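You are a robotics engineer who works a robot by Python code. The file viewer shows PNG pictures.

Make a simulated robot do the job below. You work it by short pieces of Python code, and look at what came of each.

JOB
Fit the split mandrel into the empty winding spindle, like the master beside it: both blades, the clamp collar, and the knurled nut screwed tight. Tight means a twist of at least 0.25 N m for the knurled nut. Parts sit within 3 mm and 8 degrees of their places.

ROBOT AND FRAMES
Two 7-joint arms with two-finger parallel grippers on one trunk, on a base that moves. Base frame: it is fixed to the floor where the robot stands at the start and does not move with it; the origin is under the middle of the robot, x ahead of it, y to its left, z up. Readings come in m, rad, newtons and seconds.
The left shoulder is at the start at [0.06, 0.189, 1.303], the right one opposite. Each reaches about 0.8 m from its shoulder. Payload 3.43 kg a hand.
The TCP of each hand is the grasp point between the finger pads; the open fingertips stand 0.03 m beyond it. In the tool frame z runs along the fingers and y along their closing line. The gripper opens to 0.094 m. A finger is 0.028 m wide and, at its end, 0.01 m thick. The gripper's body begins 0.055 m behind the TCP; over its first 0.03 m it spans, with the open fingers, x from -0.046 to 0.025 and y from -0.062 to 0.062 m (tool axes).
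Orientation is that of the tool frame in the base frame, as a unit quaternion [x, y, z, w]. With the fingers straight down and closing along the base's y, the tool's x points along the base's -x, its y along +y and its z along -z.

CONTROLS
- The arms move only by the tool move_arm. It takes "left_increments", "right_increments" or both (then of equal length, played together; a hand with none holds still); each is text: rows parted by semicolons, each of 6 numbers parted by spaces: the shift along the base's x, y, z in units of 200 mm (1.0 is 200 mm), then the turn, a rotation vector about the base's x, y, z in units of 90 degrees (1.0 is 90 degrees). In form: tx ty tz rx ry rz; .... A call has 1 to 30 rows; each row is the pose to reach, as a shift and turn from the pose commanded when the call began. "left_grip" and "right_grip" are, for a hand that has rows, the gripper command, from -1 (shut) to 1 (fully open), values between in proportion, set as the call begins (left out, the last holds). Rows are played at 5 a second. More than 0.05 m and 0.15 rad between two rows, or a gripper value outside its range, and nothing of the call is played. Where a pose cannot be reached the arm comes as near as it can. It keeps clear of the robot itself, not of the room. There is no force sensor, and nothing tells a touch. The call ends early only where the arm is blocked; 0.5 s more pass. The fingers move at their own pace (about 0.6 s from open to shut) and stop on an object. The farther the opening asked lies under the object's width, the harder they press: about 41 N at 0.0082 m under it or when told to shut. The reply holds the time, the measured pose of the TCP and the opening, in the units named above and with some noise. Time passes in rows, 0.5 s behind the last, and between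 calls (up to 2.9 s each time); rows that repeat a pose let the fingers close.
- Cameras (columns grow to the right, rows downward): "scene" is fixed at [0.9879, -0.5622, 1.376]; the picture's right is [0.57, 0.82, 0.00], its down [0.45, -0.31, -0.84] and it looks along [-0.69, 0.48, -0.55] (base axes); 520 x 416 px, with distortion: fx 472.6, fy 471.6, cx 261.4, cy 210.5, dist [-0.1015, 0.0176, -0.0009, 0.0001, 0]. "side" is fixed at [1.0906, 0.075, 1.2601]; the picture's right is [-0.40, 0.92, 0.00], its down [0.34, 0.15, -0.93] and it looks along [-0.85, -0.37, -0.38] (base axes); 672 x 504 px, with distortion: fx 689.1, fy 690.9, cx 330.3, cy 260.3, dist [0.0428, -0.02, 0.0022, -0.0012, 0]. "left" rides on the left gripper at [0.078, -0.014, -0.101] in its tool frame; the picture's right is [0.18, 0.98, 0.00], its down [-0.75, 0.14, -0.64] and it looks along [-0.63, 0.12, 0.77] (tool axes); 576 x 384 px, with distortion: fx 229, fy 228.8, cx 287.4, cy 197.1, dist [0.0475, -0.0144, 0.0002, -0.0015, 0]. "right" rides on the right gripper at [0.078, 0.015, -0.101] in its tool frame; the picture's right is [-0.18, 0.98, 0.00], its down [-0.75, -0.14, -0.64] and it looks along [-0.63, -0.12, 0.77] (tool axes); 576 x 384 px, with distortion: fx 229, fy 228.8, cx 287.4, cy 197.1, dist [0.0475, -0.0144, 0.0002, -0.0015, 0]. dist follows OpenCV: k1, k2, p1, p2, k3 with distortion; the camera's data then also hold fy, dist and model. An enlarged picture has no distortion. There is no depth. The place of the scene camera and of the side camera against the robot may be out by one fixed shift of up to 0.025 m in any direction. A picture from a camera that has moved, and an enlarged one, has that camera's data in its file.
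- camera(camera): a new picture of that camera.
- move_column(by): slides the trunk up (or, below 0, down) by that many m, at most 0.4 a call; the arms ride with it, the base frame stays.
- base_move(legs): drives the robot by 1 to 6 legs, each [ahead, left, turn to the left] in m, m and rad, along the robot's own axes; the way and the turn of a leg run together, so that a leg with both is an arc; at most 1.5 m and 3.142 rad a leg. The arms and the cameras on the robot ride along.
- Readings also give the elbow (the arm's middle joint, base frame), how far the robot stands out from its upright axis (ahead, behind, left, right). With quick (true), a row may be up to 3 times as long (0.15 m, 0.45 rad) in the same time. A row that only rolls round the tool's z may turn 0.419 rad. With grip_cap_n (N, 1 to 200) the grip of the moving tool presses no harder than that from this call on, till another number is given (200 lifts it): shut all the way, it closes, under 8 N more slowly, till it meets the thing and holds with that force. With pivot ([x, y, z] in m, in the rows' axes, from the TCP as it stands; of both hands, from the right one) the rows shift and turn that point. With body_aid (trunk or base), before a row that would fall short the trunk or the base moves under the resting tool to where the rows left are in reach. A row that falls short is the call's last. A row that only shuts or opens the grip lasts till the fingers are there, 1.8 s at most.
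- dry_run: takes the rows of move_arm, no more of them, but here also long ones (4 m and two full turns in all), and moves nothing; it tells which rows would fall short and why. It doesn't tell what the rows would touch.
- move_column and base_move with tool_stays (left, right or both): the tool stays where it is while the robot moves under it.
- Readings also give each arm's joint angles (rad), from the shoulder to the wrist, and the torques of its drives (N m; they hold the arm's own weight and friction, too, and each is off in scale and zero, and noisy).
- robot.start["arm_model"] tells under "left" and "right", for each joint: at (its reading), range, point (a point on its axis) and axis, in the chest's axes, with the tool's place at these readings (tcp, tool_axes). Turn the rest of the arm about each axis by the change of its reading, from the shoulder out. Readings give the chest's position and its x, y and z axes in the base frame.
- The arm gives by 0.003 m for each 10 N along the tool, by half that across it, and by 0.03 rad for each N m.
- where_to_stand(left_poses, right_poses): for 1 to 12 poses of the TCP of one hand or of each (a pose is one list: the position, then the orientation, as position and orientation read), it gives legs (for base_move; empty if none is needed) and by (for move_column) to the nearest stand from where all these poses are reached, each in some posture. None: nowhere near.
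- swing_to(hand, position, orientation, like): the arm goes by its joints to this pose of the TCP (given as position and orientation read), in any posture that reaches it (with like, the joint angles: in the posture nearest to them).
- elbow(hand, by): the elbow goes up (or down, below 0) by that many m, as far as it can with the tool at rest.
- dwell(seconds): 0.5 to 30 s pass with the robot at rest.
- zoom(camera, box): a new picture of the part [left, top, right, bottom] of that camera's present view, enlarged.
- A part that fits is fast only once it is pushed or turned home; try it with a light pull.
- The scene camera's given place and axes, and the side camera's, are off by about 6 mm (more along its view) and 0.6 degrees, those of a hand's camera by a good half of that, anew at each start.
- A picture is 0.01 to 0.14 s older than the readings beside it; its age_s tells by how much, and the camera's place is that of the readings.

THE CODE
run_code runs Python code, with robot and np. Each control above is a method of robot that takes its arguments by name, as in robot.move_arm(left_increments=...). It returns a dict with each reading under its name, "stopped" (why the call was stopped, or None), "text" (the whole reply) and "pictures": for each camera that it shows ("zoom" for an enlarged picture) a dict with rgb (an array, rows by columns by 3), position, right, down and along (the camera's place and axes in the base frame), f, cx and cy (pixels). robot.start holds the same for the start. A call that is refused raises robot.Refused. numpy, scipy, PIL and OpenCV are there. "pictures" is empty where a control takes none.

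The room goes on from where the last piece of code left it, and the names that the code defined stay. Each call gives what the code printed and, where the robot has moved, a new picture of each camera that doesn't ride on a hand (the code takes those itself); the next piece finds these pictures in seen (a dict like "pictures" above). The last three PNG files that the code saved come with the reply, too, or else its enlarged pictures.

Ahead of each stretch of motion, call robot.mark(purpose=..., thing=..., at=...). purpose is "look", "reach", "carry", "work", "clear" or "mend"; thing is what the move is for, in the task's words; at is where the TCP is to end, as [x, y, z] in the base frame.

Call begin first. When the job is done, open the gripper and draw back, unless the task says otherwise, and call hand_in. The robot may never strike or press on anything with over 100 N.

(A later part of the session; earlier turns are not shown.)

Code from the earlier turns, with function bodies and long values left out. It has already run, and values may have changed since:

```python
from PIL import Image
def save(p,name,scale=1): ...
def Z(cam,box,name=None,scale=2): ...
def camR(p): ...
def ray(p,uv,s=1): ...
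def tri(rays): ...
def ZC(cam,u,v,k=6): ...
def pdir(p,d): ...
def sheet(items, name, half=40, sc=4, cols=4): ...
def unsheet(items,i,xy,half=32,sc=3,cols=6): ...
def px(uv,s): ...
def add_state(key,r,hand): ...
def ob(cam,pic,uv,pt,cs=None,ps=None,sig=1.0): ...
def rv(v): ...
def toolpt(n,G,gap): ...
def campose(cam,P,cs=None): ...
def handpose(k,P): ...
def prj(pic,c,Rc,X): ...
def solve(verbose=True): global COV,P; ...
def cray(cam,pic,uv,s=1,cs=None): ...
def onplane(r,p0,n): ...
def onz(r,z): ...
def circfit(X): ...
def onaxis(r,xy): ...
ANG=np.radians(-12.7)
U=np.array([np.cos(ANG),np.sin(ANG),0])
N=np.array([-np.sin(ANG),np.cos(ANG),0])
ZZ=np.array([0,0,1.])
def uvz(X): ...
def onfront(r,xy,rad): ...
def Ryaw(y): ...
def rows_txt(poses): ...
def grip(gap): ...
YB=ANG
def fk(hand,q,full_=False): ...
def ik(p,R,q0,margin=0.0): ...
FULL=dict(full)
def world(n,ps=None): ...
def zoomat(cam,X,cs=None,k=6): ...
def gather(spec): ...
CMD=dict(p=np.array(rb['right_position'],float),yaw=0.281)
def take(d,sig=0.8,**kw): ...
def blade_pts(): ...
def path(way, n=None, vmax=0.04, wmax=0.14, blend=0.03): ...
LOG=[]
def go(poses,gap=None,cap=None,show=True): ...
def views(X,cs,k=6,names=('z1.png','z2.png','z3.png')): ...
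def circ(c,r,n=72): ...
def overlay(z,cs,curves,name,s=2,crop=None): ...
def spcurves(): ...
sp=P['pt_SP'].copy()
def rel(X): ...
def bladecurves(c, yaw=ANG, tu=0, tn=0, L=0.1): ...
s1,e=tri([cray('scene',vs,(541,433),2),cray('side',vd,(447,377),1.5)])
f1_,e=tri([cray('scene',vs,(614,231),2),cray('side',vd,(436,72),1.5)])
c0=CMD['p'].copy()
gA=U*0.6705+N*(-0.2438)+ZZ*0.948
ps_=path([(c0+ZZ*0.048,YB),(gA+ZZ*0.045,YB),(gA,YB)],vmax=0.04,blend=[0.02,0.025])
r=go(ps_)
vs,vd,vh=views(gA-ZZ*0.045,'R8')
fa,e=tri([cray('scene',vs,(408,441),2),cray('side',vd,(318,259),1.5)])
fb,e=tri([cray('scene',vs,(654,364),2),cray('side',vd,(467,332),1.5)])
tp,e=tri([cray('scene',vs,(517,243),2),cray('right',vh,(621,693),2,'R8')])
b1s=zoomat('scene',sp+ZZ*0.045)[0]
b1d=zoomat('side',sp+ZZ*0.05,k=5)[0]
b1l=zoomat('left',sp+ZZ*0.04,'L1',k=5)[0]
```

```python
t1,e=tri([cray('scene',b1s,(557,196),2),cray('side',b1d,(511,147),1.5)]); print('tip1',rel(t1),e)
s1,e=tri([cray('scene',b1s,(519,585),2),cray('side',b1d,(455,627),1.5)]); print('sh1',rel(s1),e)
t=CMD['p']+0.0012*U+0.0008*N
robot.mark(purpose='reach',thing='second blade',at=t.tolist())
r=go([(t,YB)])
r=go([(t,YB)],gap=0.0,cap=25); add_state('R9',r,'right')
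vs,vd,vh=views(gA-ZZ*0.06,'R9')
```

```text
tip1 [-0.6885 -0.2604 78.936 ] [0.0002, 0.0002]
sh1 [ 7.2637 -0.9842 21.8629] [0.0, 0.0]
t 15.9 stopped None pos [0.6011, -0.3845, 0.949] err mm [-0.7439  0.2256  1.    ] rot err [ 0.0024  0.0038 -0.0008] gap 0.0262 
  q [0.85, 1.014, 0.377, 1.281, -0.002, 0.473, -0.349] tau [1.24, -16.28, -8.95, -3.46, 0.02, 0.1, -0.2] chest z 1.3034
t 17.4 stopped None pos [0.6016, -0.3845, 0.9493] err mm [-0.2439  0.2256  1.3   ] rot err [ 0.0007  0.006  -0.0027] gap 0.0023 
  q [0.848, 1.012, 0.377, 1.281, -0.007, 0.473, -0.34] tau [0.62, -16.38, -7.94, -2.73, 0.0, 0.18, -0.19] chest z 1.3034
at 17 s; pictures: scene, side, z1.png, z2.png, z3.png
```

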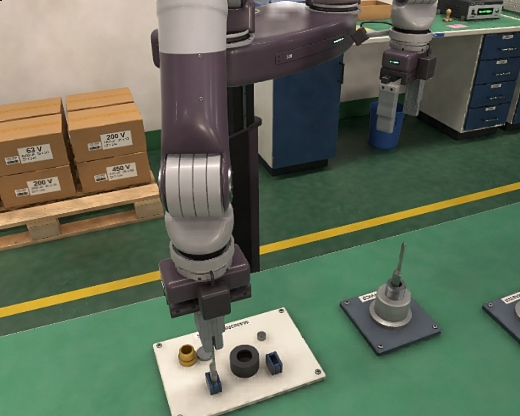

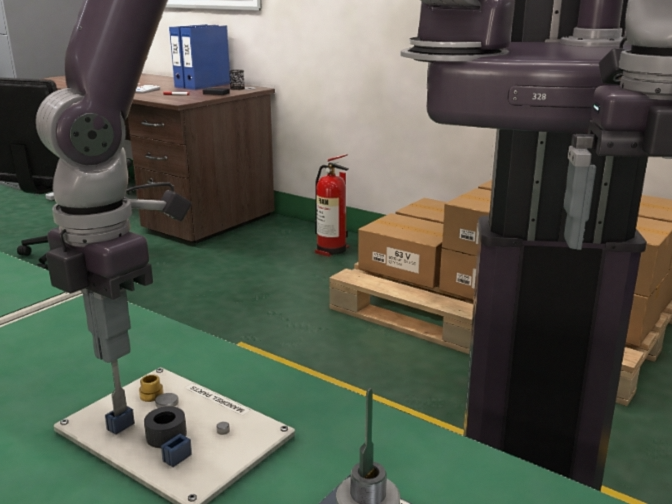

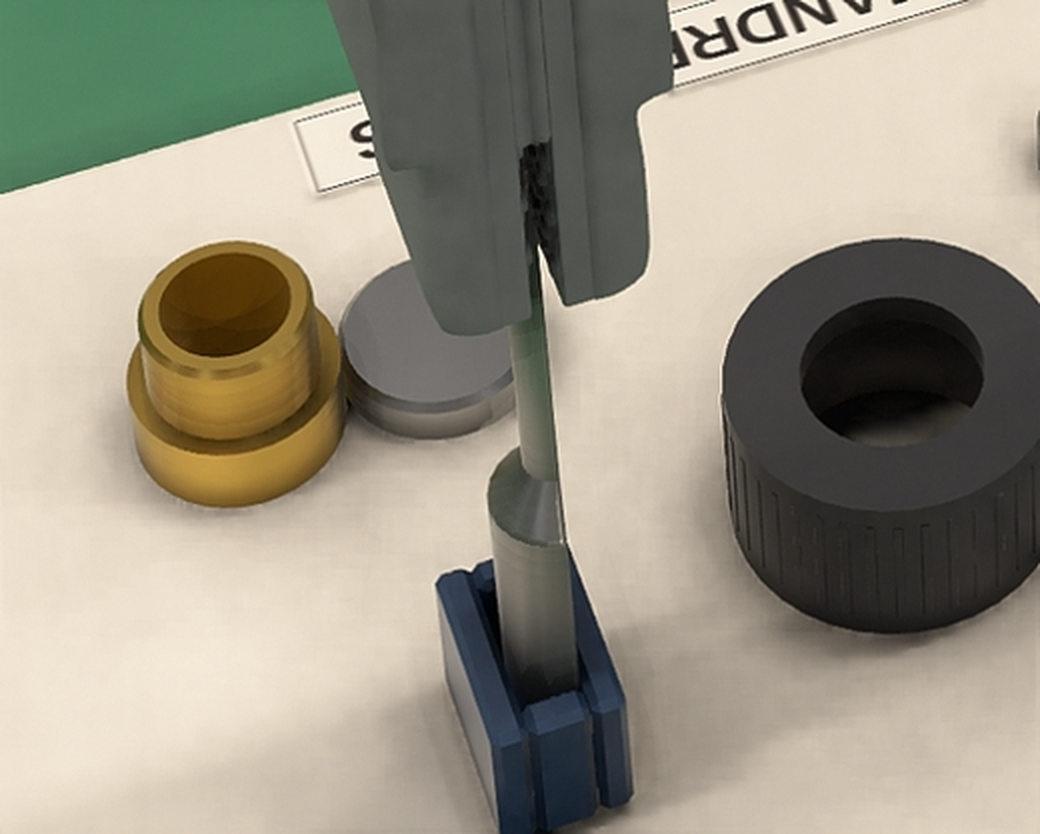

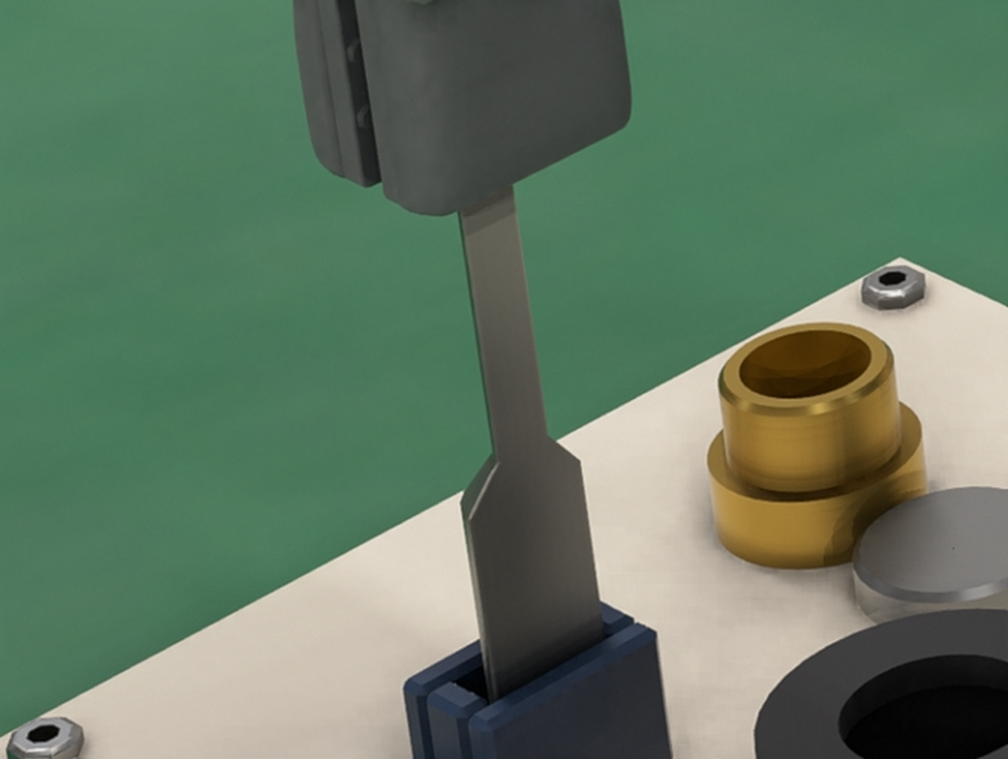

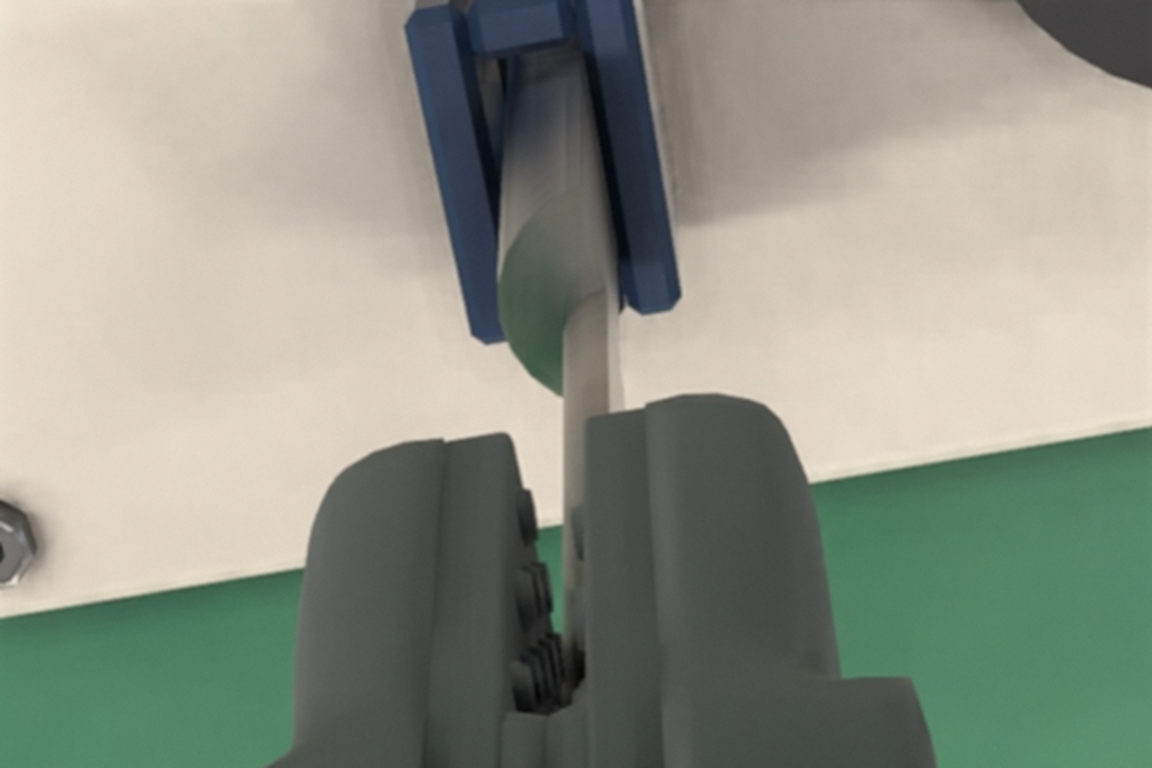

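```python
def poly(way,blend):
    W=np.array([CMD['p']]+[np.array(w) for w in way]); pts=[W[0]]
    for i in range(1,len(W)-1):
        a,b,c=W[i-1],W[i],W[i+1]; bl=blend[i-1]; la,lc=np.linalg.norm(a-b),np.linalg.norm(c-b)
        s=b+(a-b)/la*min(bl,0.5*la); e=b+(c-b)/lc*min(bl,0.5*lc)
        for t in np.linspace(0,1,16): pts.append((1-t)**2*s+2*t*(1-t)*b+t*t*e)
    pts.append(W[-1]); pts=np.array(pts); s=np.r_[0,np.cumsum(np.linalg.norm(np.diff(pts,axis=0),axis=1)+1e-9)]
    return pts,s
def flow(way,blend,n,yaw=None,i0=0,i1=None,acc=2.0,dec=4.0):
    pts,s=poly(way,blend); k=np.arange(n)
    v=np.minimum(1,np.minimum((k+0.8)/acc,(n-k-0.4)/dec)); t=np.cumsum(v)/v.sum()*s[-1]
    Q=np.stack([np.interp(t,s,pts[:,j]) for j in range(3)],1)
    ys=np.full(n,CMD['yaw'])
    if yaw is not None:
        i1=n if i1 is None else i1; m=i1-i0; w=np.ones(m); 
        if m>3: w[0]=w[-1]=0.5
        f=np.r_[np.zeros(i0),np.cumsum(w)/w.sum(),np.ones(n-i1)]; ys=CMD['yaw']+f*(yaw-CMD['yaw'])
    print('max step',np.linalg.norm(np.diff(np.vstack([CMD['p'],Q]),axis=0),axis=1).max(),np.abs(np.diff(np.r_[CMD['yaw'],ys])).max())
    return list(zip(Q,ys))
c0=CMD['p'].copy(); Y2=YB+np.pi
def at(u,n,z): return sp*[1,1,0]+U*u+N*n+ZZ*z
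zc_=c0[2]+(sp[2]+0.005-0.8305)
t=at(0,0.007,zc_)
ps_=flow([c0+ZZ*0.07,at(-0.04,-0.06,zc_+0.012),at(-0.035,0.025,zc_+0.008),at(0,0.03,zc_+0.003),t],[0.035,0.05,0.02,0.015],27,yaw=Y2,i0=2,i1=25)
for q in ps_: print(rel(q[0]).round(0),round(q[1],2))
print(robot.dry_run(right_increments=rows_txt(ps_))['text'])
```

```text
max step 0.01805307334478174 0.1427996660722637
[  26. -301.   56.] -0.22
[  26. -301.   72.] -0.22
[  26. -301.   90.] -0.15
[  25. -295.  107.] -0.01
[  21. -282.  118.] 0.14
[  16. -265.  121.] 0.28
[  11. -247.  122.] 0.42
[   7. -230.  123.] 0.56
[   2. -213.  124.] 0.71
[  -3. -195.  126.] 0.85
[  -8. -178.  127.] 0.99
[ -12. -161.  128.] 1.13
[ -17. -143.  129.] 1.28
[ -22. -126.  130.] 1.42
[ -27. -108.  131.] 1.56
[-31. -91. 132.] 1.71
[-34. -73. 133.] 1.85
[-37. -55. 133.] 1.99
[-38. -37. 133.] 2.13
[-38. -19. 133.] 2.28
[-37.  -1. 132.] 2.42
[-34.  16. 131.] 2.56
[-20.  27. 128.] 2.71
[ -4.  27. 126.] 2.85
[ -0.  17. 124.] 2.92
[  0.  10. 123.] 2.92
[  0.   7. 123.] 2.92
every row is in reach
at 17 s; pictures: scene, side
```

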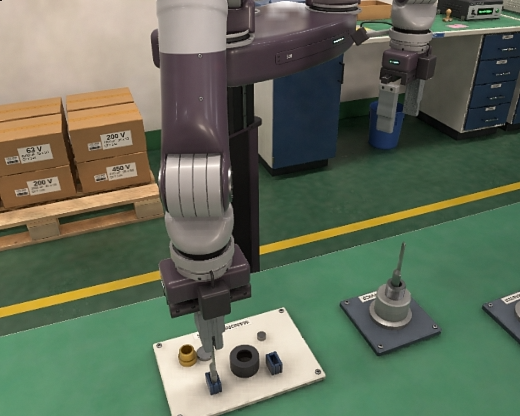

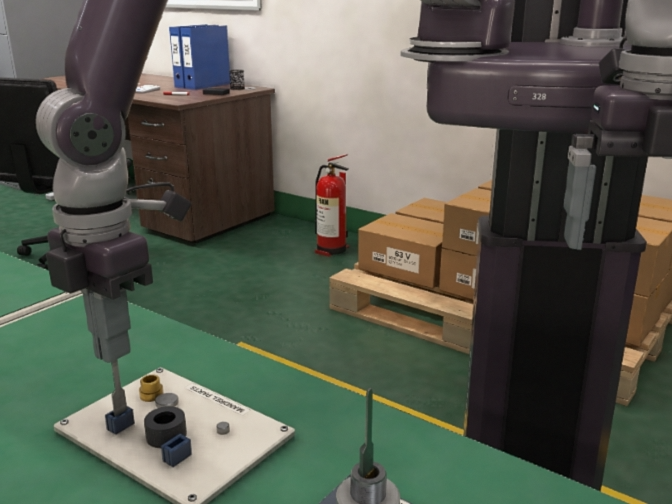

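```python
ps_=flow([c0+ZZ*0.07,at(-0.04,-0.06,zc_+0.012),at(-0.035,0.025,zc_+0.008),at(0,0.03,zc_+0.003),t],[0.035,0.05,0.02,0.015],27,yaw=Y2,i0=3,i1=26)
robot.mark(purpose='carry',thing='second blade',at=t.tolist())
r=go(ps_); add_state('R10',r,'right')
vs,vd,vh=views(sp+ZZ*0.025+N*0.003,'R10')
```

```text
max step 0.01805307334478174 0.1427996660722637
t 23.1 stopped None pos [0.6433, -0.0782, 1.0226] err mm [-0.8491  0.0464  0.6721] rot err [-0.002   0.0002 -0.0069] gap 0.0023 
  q [0.129, 0.74, 0.422, 1.485, -0.003, 0.494, -2.761] tau [0.69, -15.27, -8.77, -3.25, -0.12, -0.04, -0.13] chest z 1.3019
at 23 s; pictures: scene, side, z1.png, z2.png, z3.png
```

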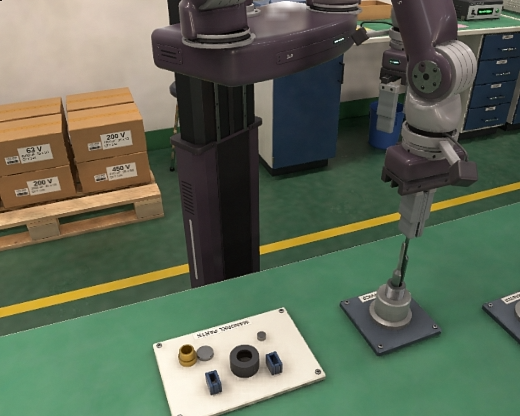

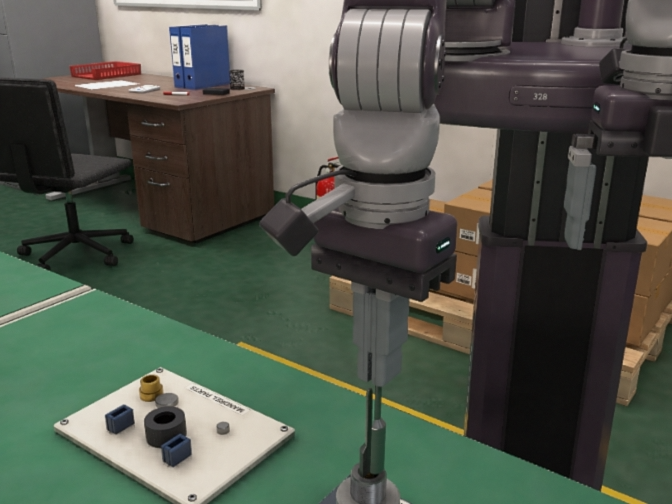

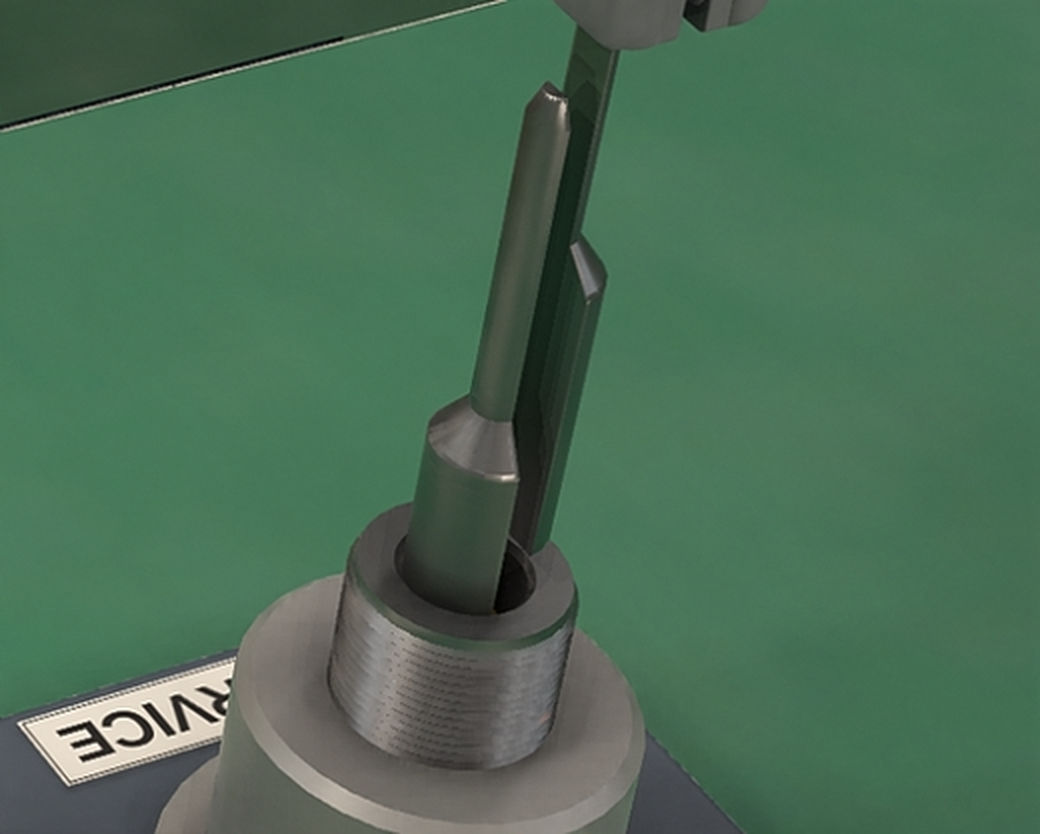

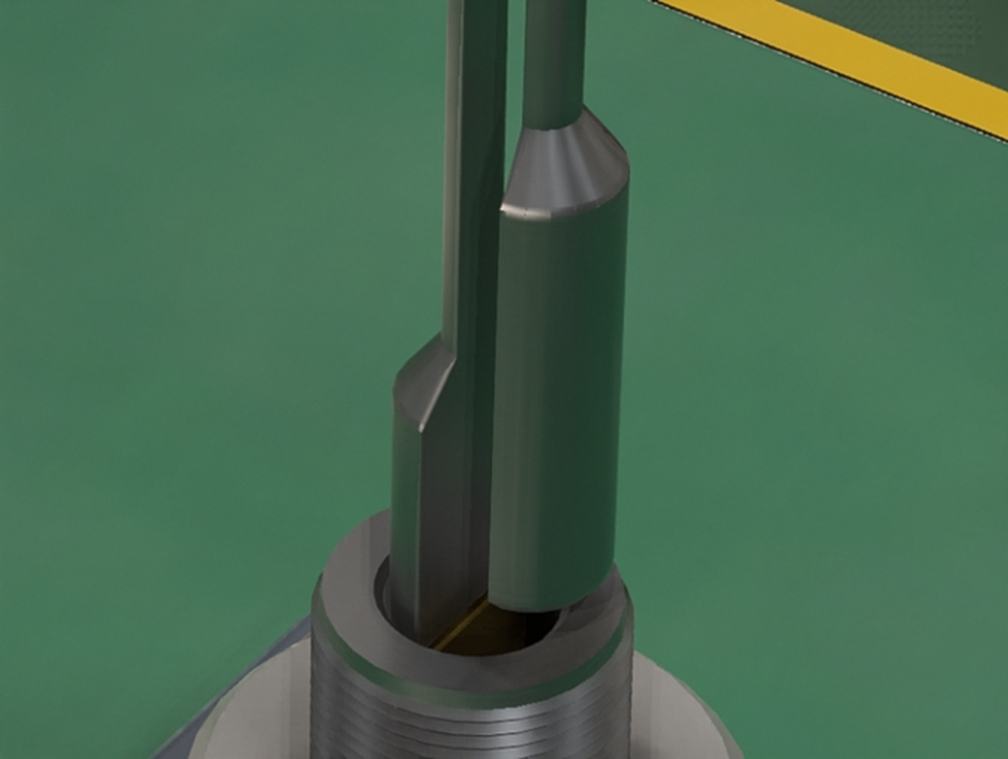

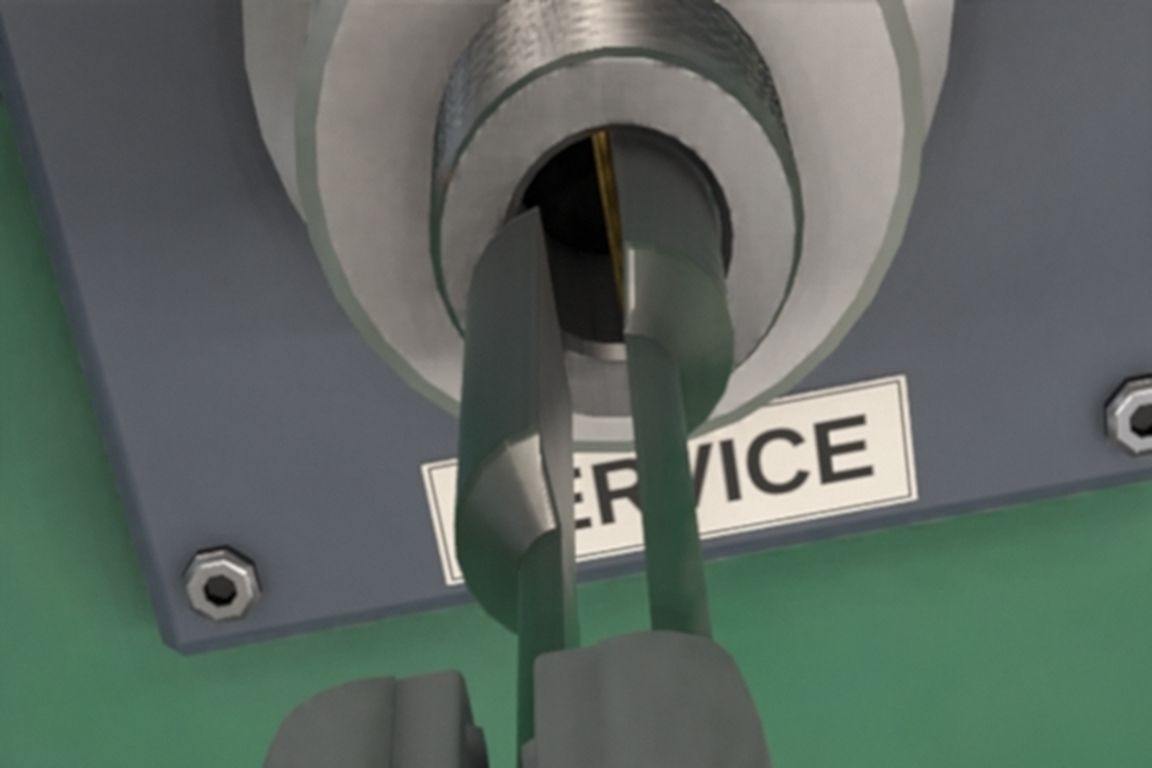

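```python
ob('right',vh,px((221,590),2),'S2',cs='R10')
items,meta=gather([('right','R10',None,['S1','S3','S4','T2','T3','T1','M1']),('side',None,'R10',['F++','F+-']),('scene',None,'R10',['F++','F+-'])])
sheet(items,'s.png',half=32,sc=3,cols=6)
b1,e=tri([cray('scene',vs,(531,554),2),cray('side',vd,(489,601),1.5)]); print('bottom +U',rel(b1),e)
s1,e=tri([cray('scene',vs,(588,303),2),cray('side',vd,(501,209),1.5)]); print('shoulder +U',rel(s1),e)
b1,e=tri([cray('scene',vs,(531,554),2),cray('side',vd,(489,601),1.5),cray('right',vh,(538,206),2,'R10')]); print('bottom +U',rel(b1),e)
s1,e=tri([cray('scene',vs,(588,303),2),cray('side',vd,(501,209),1.5),cray('right',vh,(538,433),2,'R10')]); print('shoulder +U',rel(s1),e)
overlay(vh,'R10',spcurves(),'z3.png',3,crop=(550,20,1250,700));
```

```text
bottom +U [5.455  5.4528 5.2119] [0.0001, 0.0001]
shoulder +U [ 5.7371  5.8623 47.9344] [0.0002, 0.0002]
bottom +U [6.0427 5.2021 5.4448] [0.0004, 0.0005, 0.0007]
shoulder +U [ 5.8784  5.6668 47.9704] [0.0001, 0.0003, 0.0003]
at 23 s; pictures: s.png, z3.png
```

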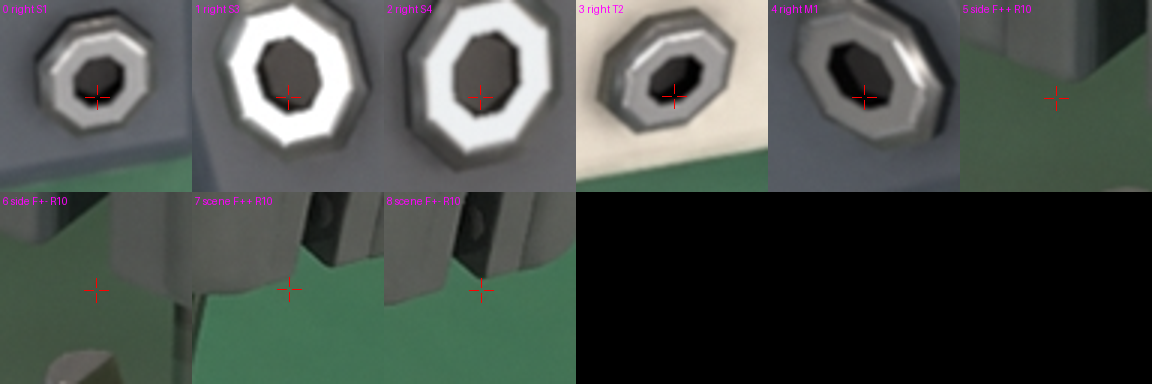

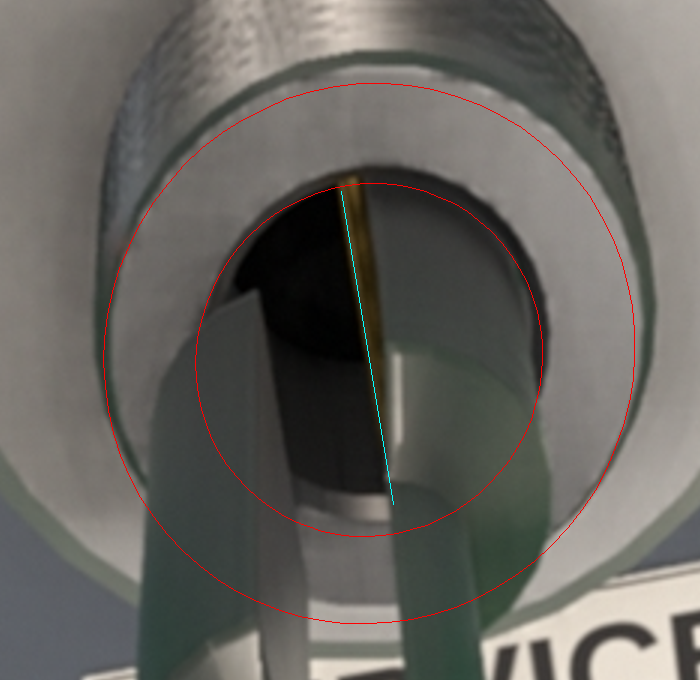

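```python
take({0:(99,79),1:(289,75),2:(486,74),3:(675,79),4:(861,76),5:(1075,83),8:(482,280)},sig=1.0)
c,Rc=campose('right',P,'R10'); ob('right',vh,prj(vh,c,Rc,P['pt_SP'])[0]+np.array([7,-18])/3,'SP',cs='R10',sig=1.0)
solve(False); sp=P['pt_SP'].copy(); print(sp,P['st_R10'])
b1,e=tri([cray('scene',vs,(531,554),2),cray('side',vd,(489,601),1.5),cray('right',vh,(538,206),2,'R10')]); print('bottom +U',rel(b1),e)
s1,e=tri([cray('scene',vs,(588,303),2),cray('side',vd,(501,209),1.5),cray('right',vh,(538,433),2,'R10')]); print('shoulder +U',rel(s1),e)
def bladecurves(c,yaw=ANG,tu=0,tn=0,L=0.1):
    # c: middle of the flat's lower edge; flat faces +y of the blade
    R=rv(U*(-tn))@rv(N*tu)@rv([0,0,yaw]); d=0.0012; out=[]
    def arc(r,z):
        a0=np.arcsin(d/r); a=np.linspace(np.pi+a0,2*np.pi-a0,25); X=np.stack([r*np.cos(a),r*np.sin(a)+d,z+0*a],1); return np.vstack([X,X[:1]])
    for r,z in((0.008,0),(0.008,0.043),(0.004,0.049)): out.append(arc(r,z))
    w=np.sqrt(0.008**2-d*d); w2=np.sqrt(0.004**2-d*d)
    out.append(np.array([[w,0,0],[w,0,.043],[w2,0,.049],[w2,0,L-.004],[0.002,0,L],[-0.002,0,L],[-w2,0,L-.004],[-w2,0,.049],[-w,0,.043],[-w,0,0]]))
    return [(X@R.T+c,(255,255,0)) for X in out]
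cur=spcurves()+bladecurves(b1-U*0.0079,Y2,tu=(s1-b1)@U/0.043,tn=(s1-b1)@N/0.043)
a=overlay(vs,None,cur,None,3,crop=(480,300,980,1000)); b=overlay(vd,None,cur,None,1.5,crop=(300,30,700,730)); c=overlay(vh,'R10',cur,None,2,crop=(400,20,850,720))
im=Image.new('RGB',(1350,700)); im.paste(a,(0,0)); im.paste(b,(500,0)); im.paste(c,(900,0)); im.save('s.png')
```

```text
[ 0.6427 -0.0852  0.8994] [-0.0003  0.0005  0.0005 -0.0003  0.0014  0.0004]
bottom +U [5.6151 5.4318 5.2479] [0.0002, 0.0001, 0.0001]
shoulder +U [ 5.4951  5.9072 47.8561] [0.0003, 0.0001, 0.0003]
at 23 s; pictures: s.png
```

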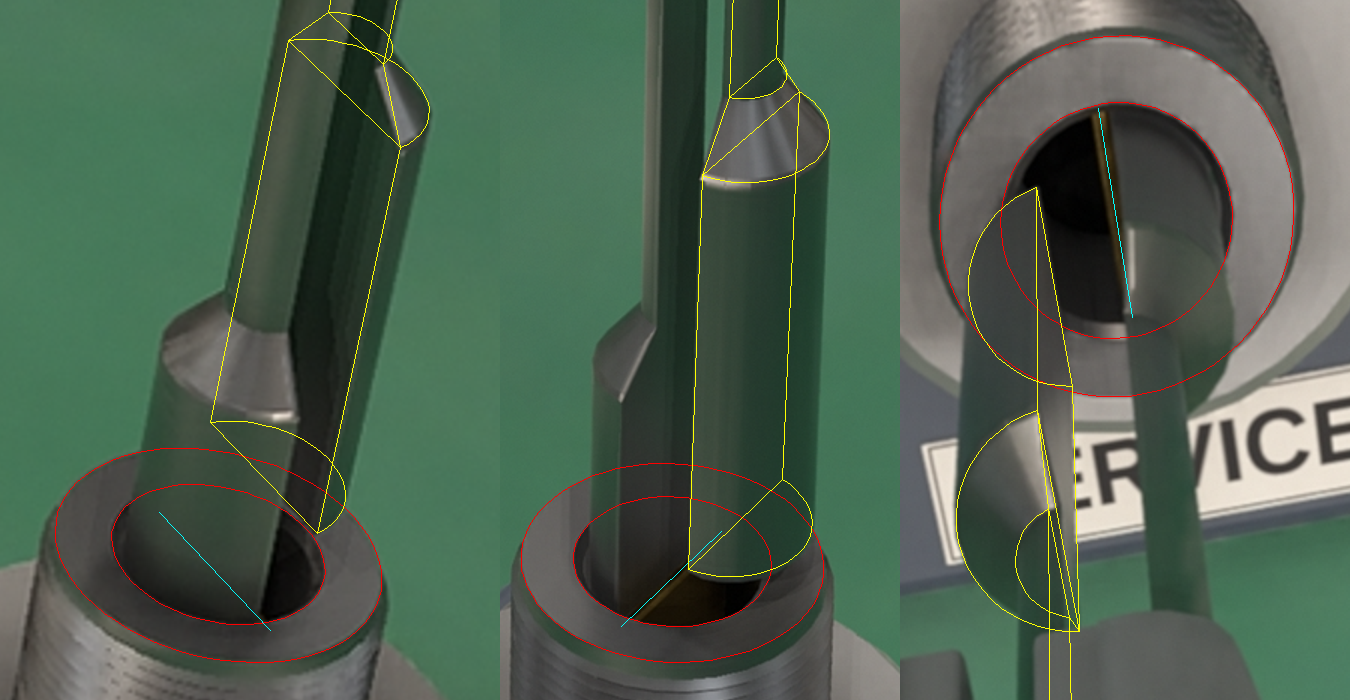

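```python
t=CMD['p']+0.00215*U-0.0045*N-0.0044*ZZ
robot.mark(purpose='carry',thing='second blade',at=(t-ZZ*0.009).tolist())
r=go([(t+ZZ*0.0028+0.001*N,Y2),(t,Y2)]); add_state('R11',r,'right')
vs,vd,vh=views(sp+ZZ*0.025+N*0.003,'R11')
```

```text
t 23.8 stopped None pos [0.6441, -0.0815, 1.0195] err mm [-1.1571  1.609   1.9721] rot err [-0.0018  0.0022 -0.0069] gap 0.0023 
  q [0.141, 0.75, 0.424, 1.478, -0.003, 0.489, -2.773] tau [0.93, -16.03, -8.65, -3.33, -0.14, -0.06, -0.14] chest z 1.3019
at 24 s; pictures: scene, side, z1.png, z2.png, z3.png
```

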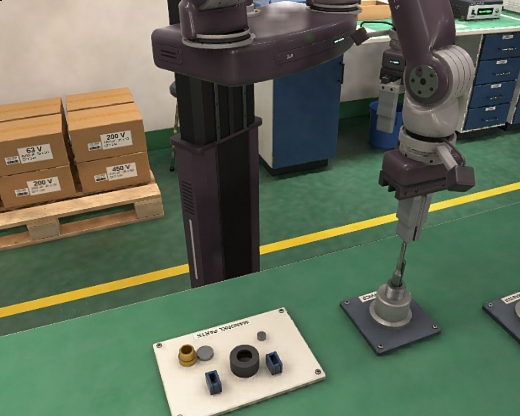

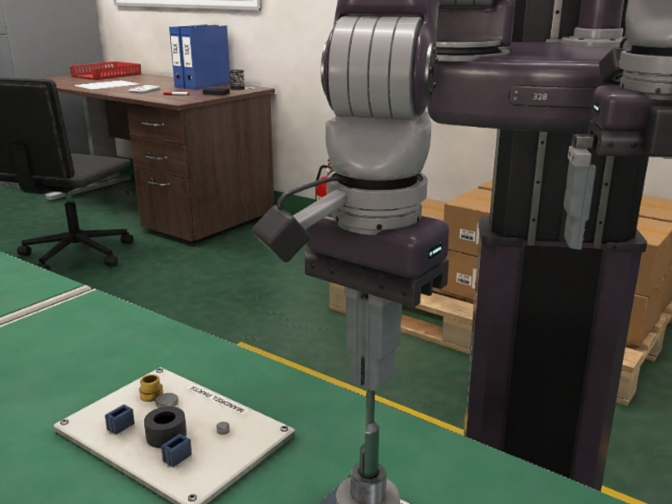

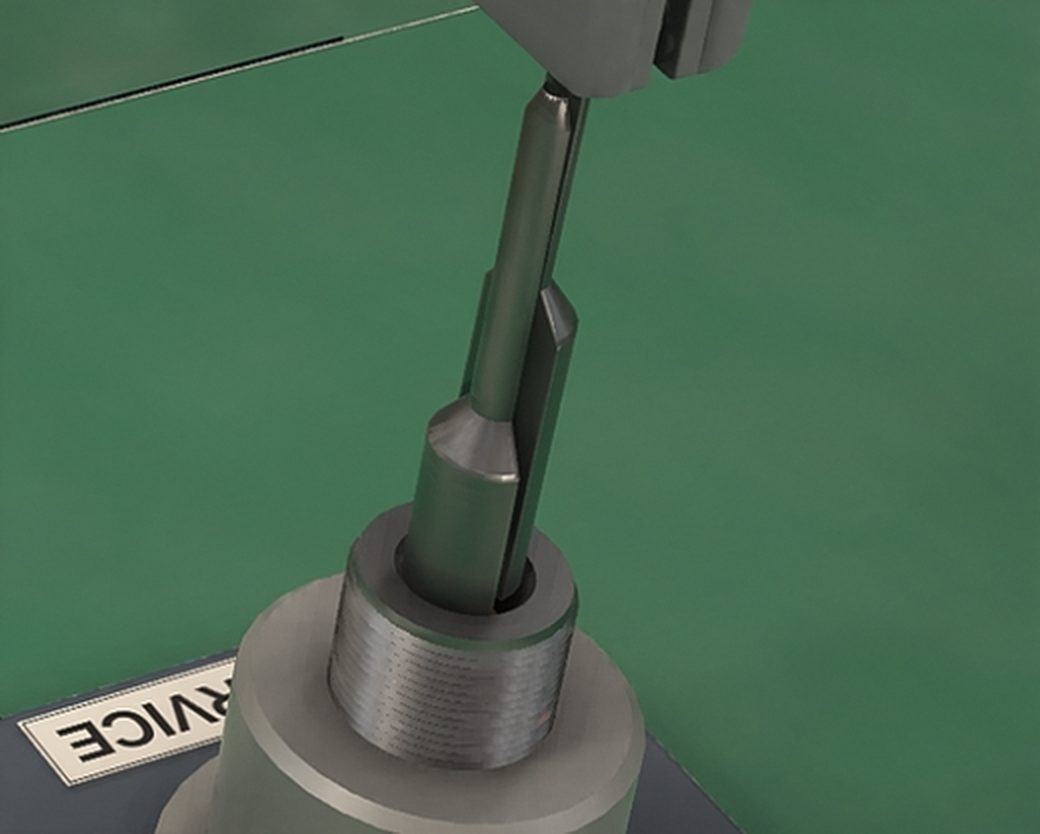

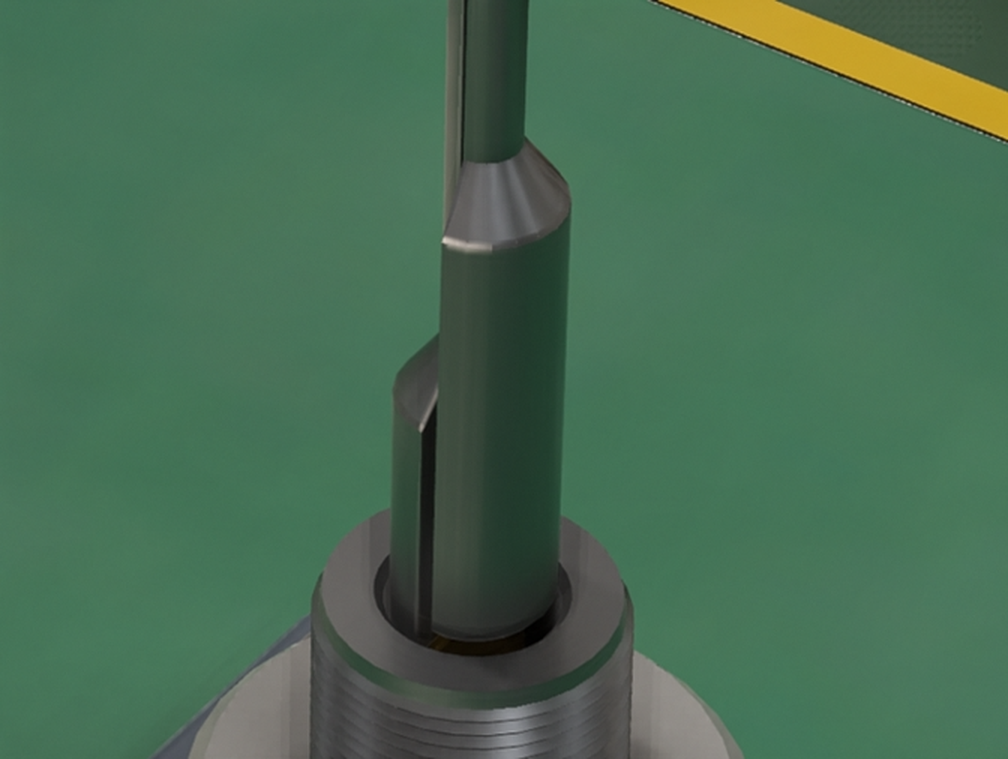

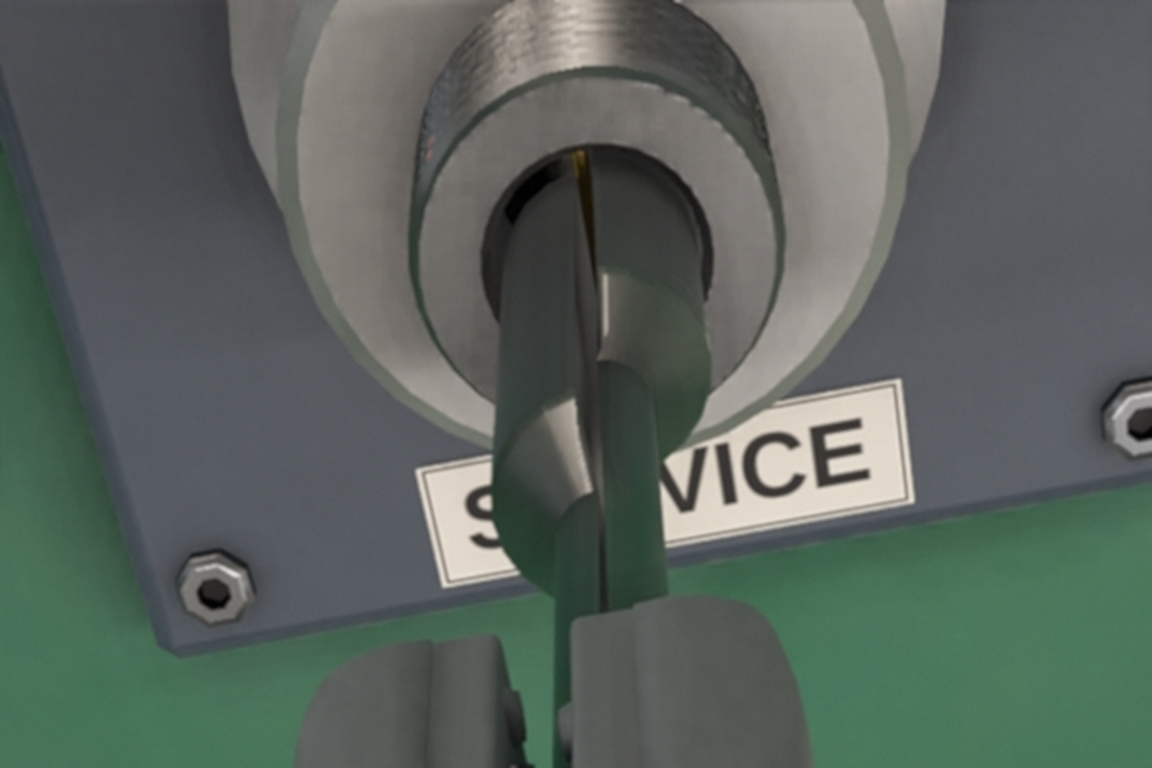

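```python
b1,e=tri([cray('scene',vs,(503,600),2),cray('side',vd,(433,631),1.5)]); print('bottom +U',rel(b1),e)
s1,e=tri([cray('scene',vs,(559,347),2),cray('side',vd,(442,241),1.5)]); print('shoulder +U',rel(s1),e)
print('finger', onplane(cray('scene',vs,(674,79),2),sp+U*0.0135,U)-sp)
f_s=zoomat('scene',sp+ZZ*0.085)[0]; f_d=zoomat('side',sp+ZZ*0.085)[0]
save(f_d,'z2.png',1.5)
```

```text
bottom +U [7.3939 0.6133 0.5506] [0.0, 0.0]
shoulder +U [ 7.67    0.996  43.6004] [0.0001, 0.0001]
finger [0.0143 0.0019 0.0889]
at 24 s; pictures: z2.png
```

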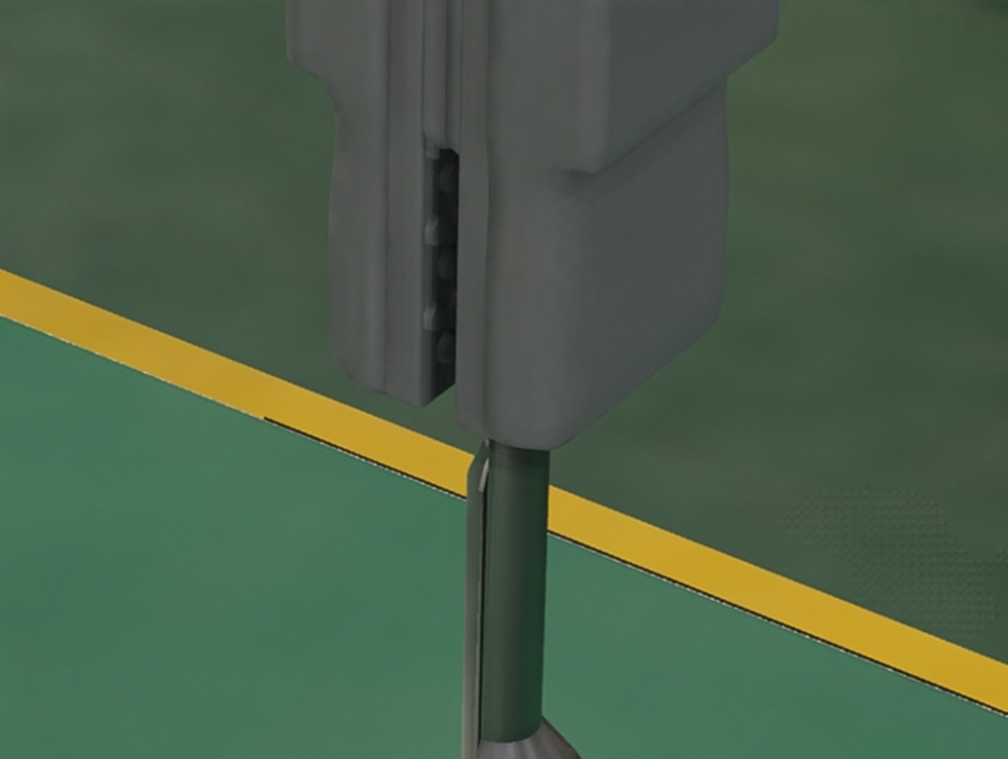

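```python
t=CMD['p']+0.0002*U+0.0003*N-0.0088*ZZ
r=go([(t+ZZ*0.0078,Y2),(t+ZZ*0.0058,Y2),(t+ZZ*0.003,Y2),(t,Y2)]); add_state('R12',r,'right')
vs,vd,vh=views(sp+ZZ*0.035+N*0.001,'R12')
```

```text
t 24.9 stopped None pos [0.6454, -0.0833, 1.0108] err mm [-0.1182 -0.4397  2.0721] rot err [-0.0018  0.0022 -0.0008] gap 0.0023 
  q [0.141, 0.775, 0.428, 1.463, -0.003, 0.478, -2.78] tau [0.67, -16.22, -8.57, -3.06, -0.08, -0.08, -0.14] chest z 1.3019
at 25 s; pictures: scene, side, z1.png, z2.png, z3.png
```

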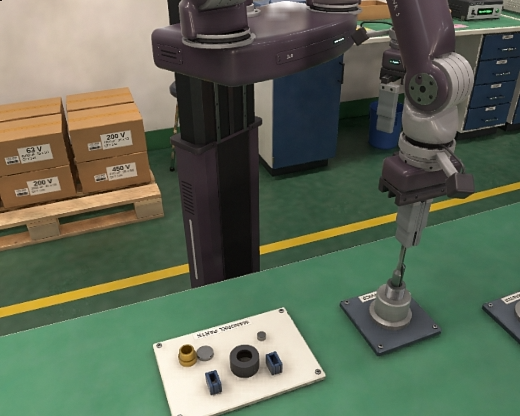

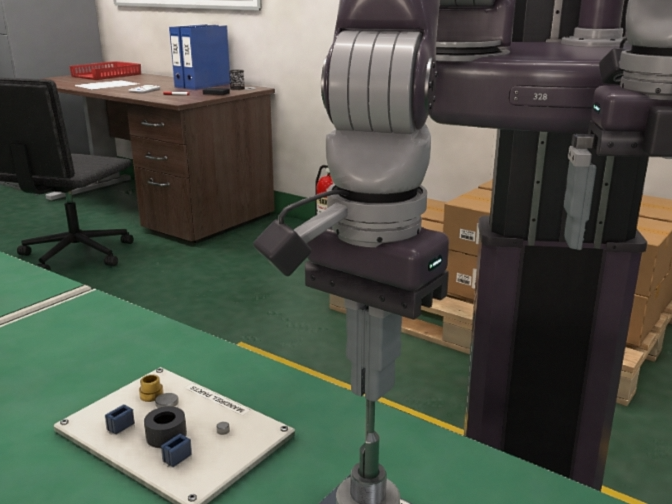

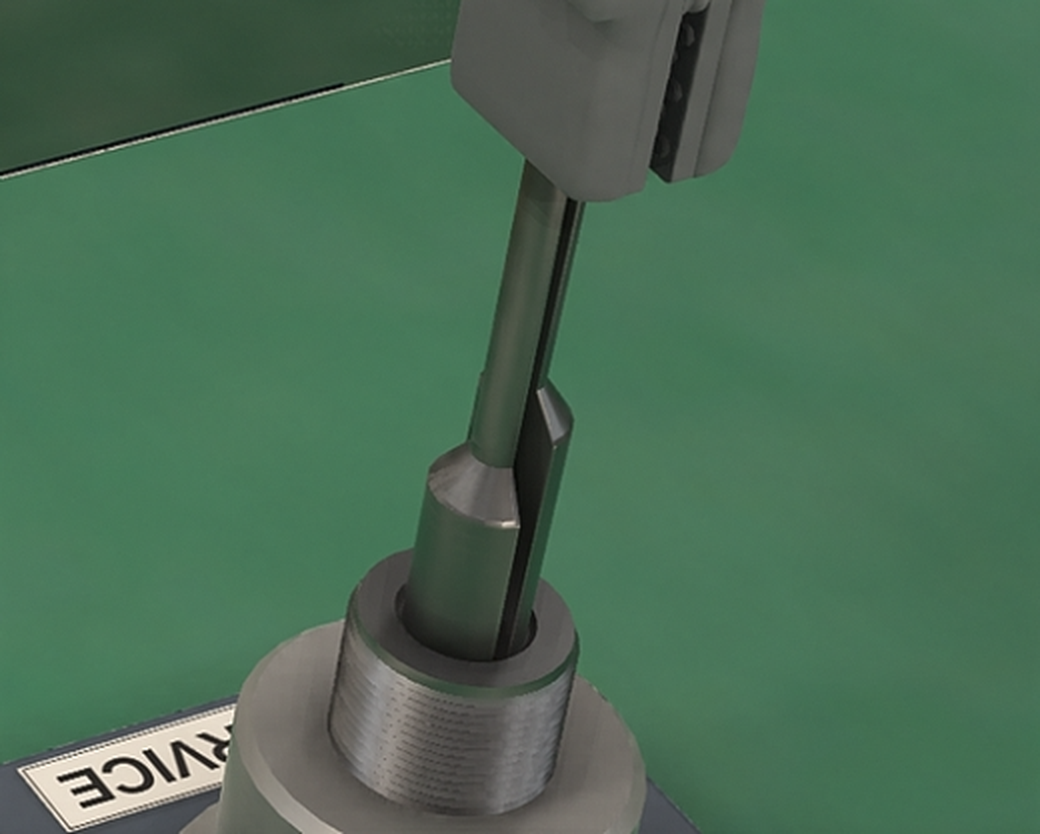

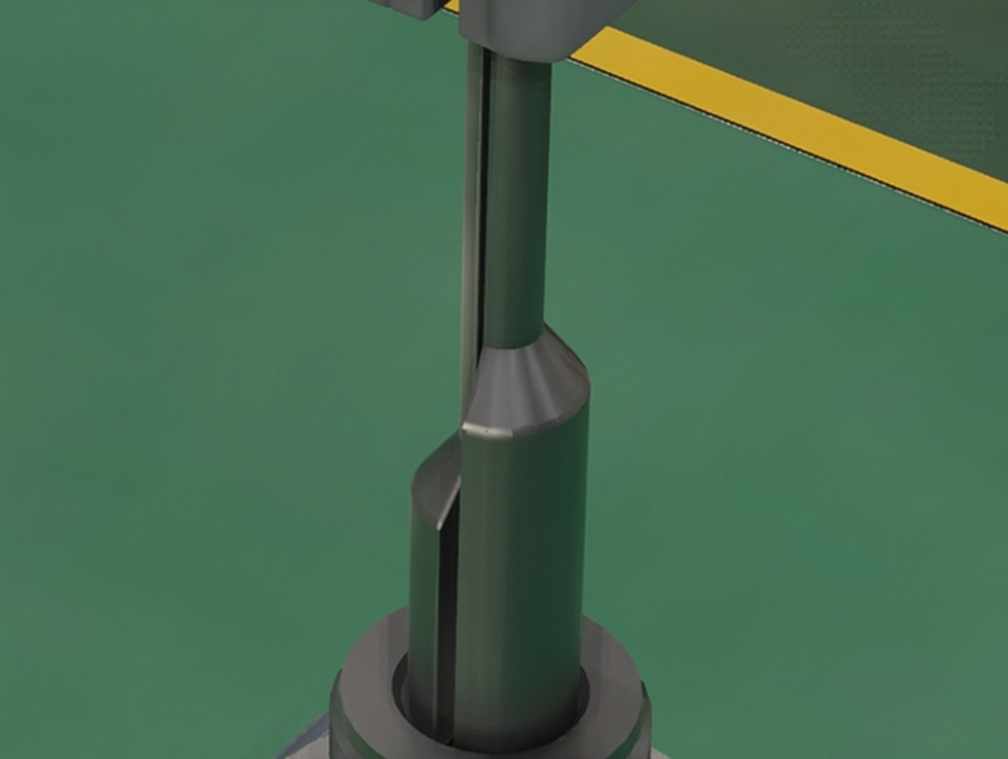

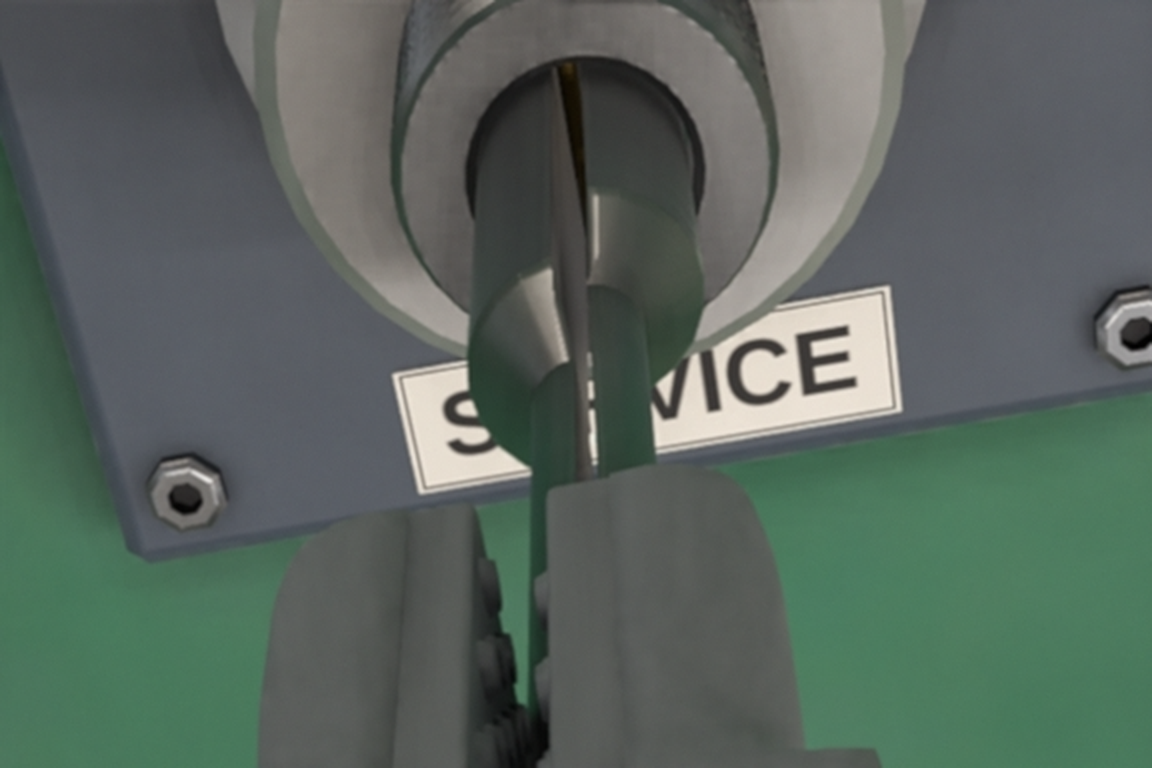

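```python
s1,e=tri([cray('scene',vs,(555,448),2),cray('side',vd,(462,428),1.5)]); print('shoulder +U',rel(s1),e)
robot.mark(purpose='clear',thing='second blade',at=CMD['p'].tolist())
r=go([(CMD['p'].copy(),Y2)],gap=0.009); add_state('R13',r,'right')
vs,vd,vh=views(sp+ZZ*0.04+N*0.001,'R13')
```

```text
shoulder +U [ 8.1218  1.7108 34.6832] [0.0, 0.0]
t 26.3 stopped None pos [0.6454, -0.0832, 1.0105] err mm [-0.1182 -0.3397  1.7721] rot err [-0.0018  0.0022  0.0012] gap 0.0086 
  q [0.141, 0.775, 0.429, 1.463, -0.007, 0.475, -2.777] tau [1.14, -15.27, -8.78, -3.36, -0.09, -0.09, -0.14] chest z 1.3019
at 26 s; pictures: scene, side, z1.png, z2.png, z3.png
```

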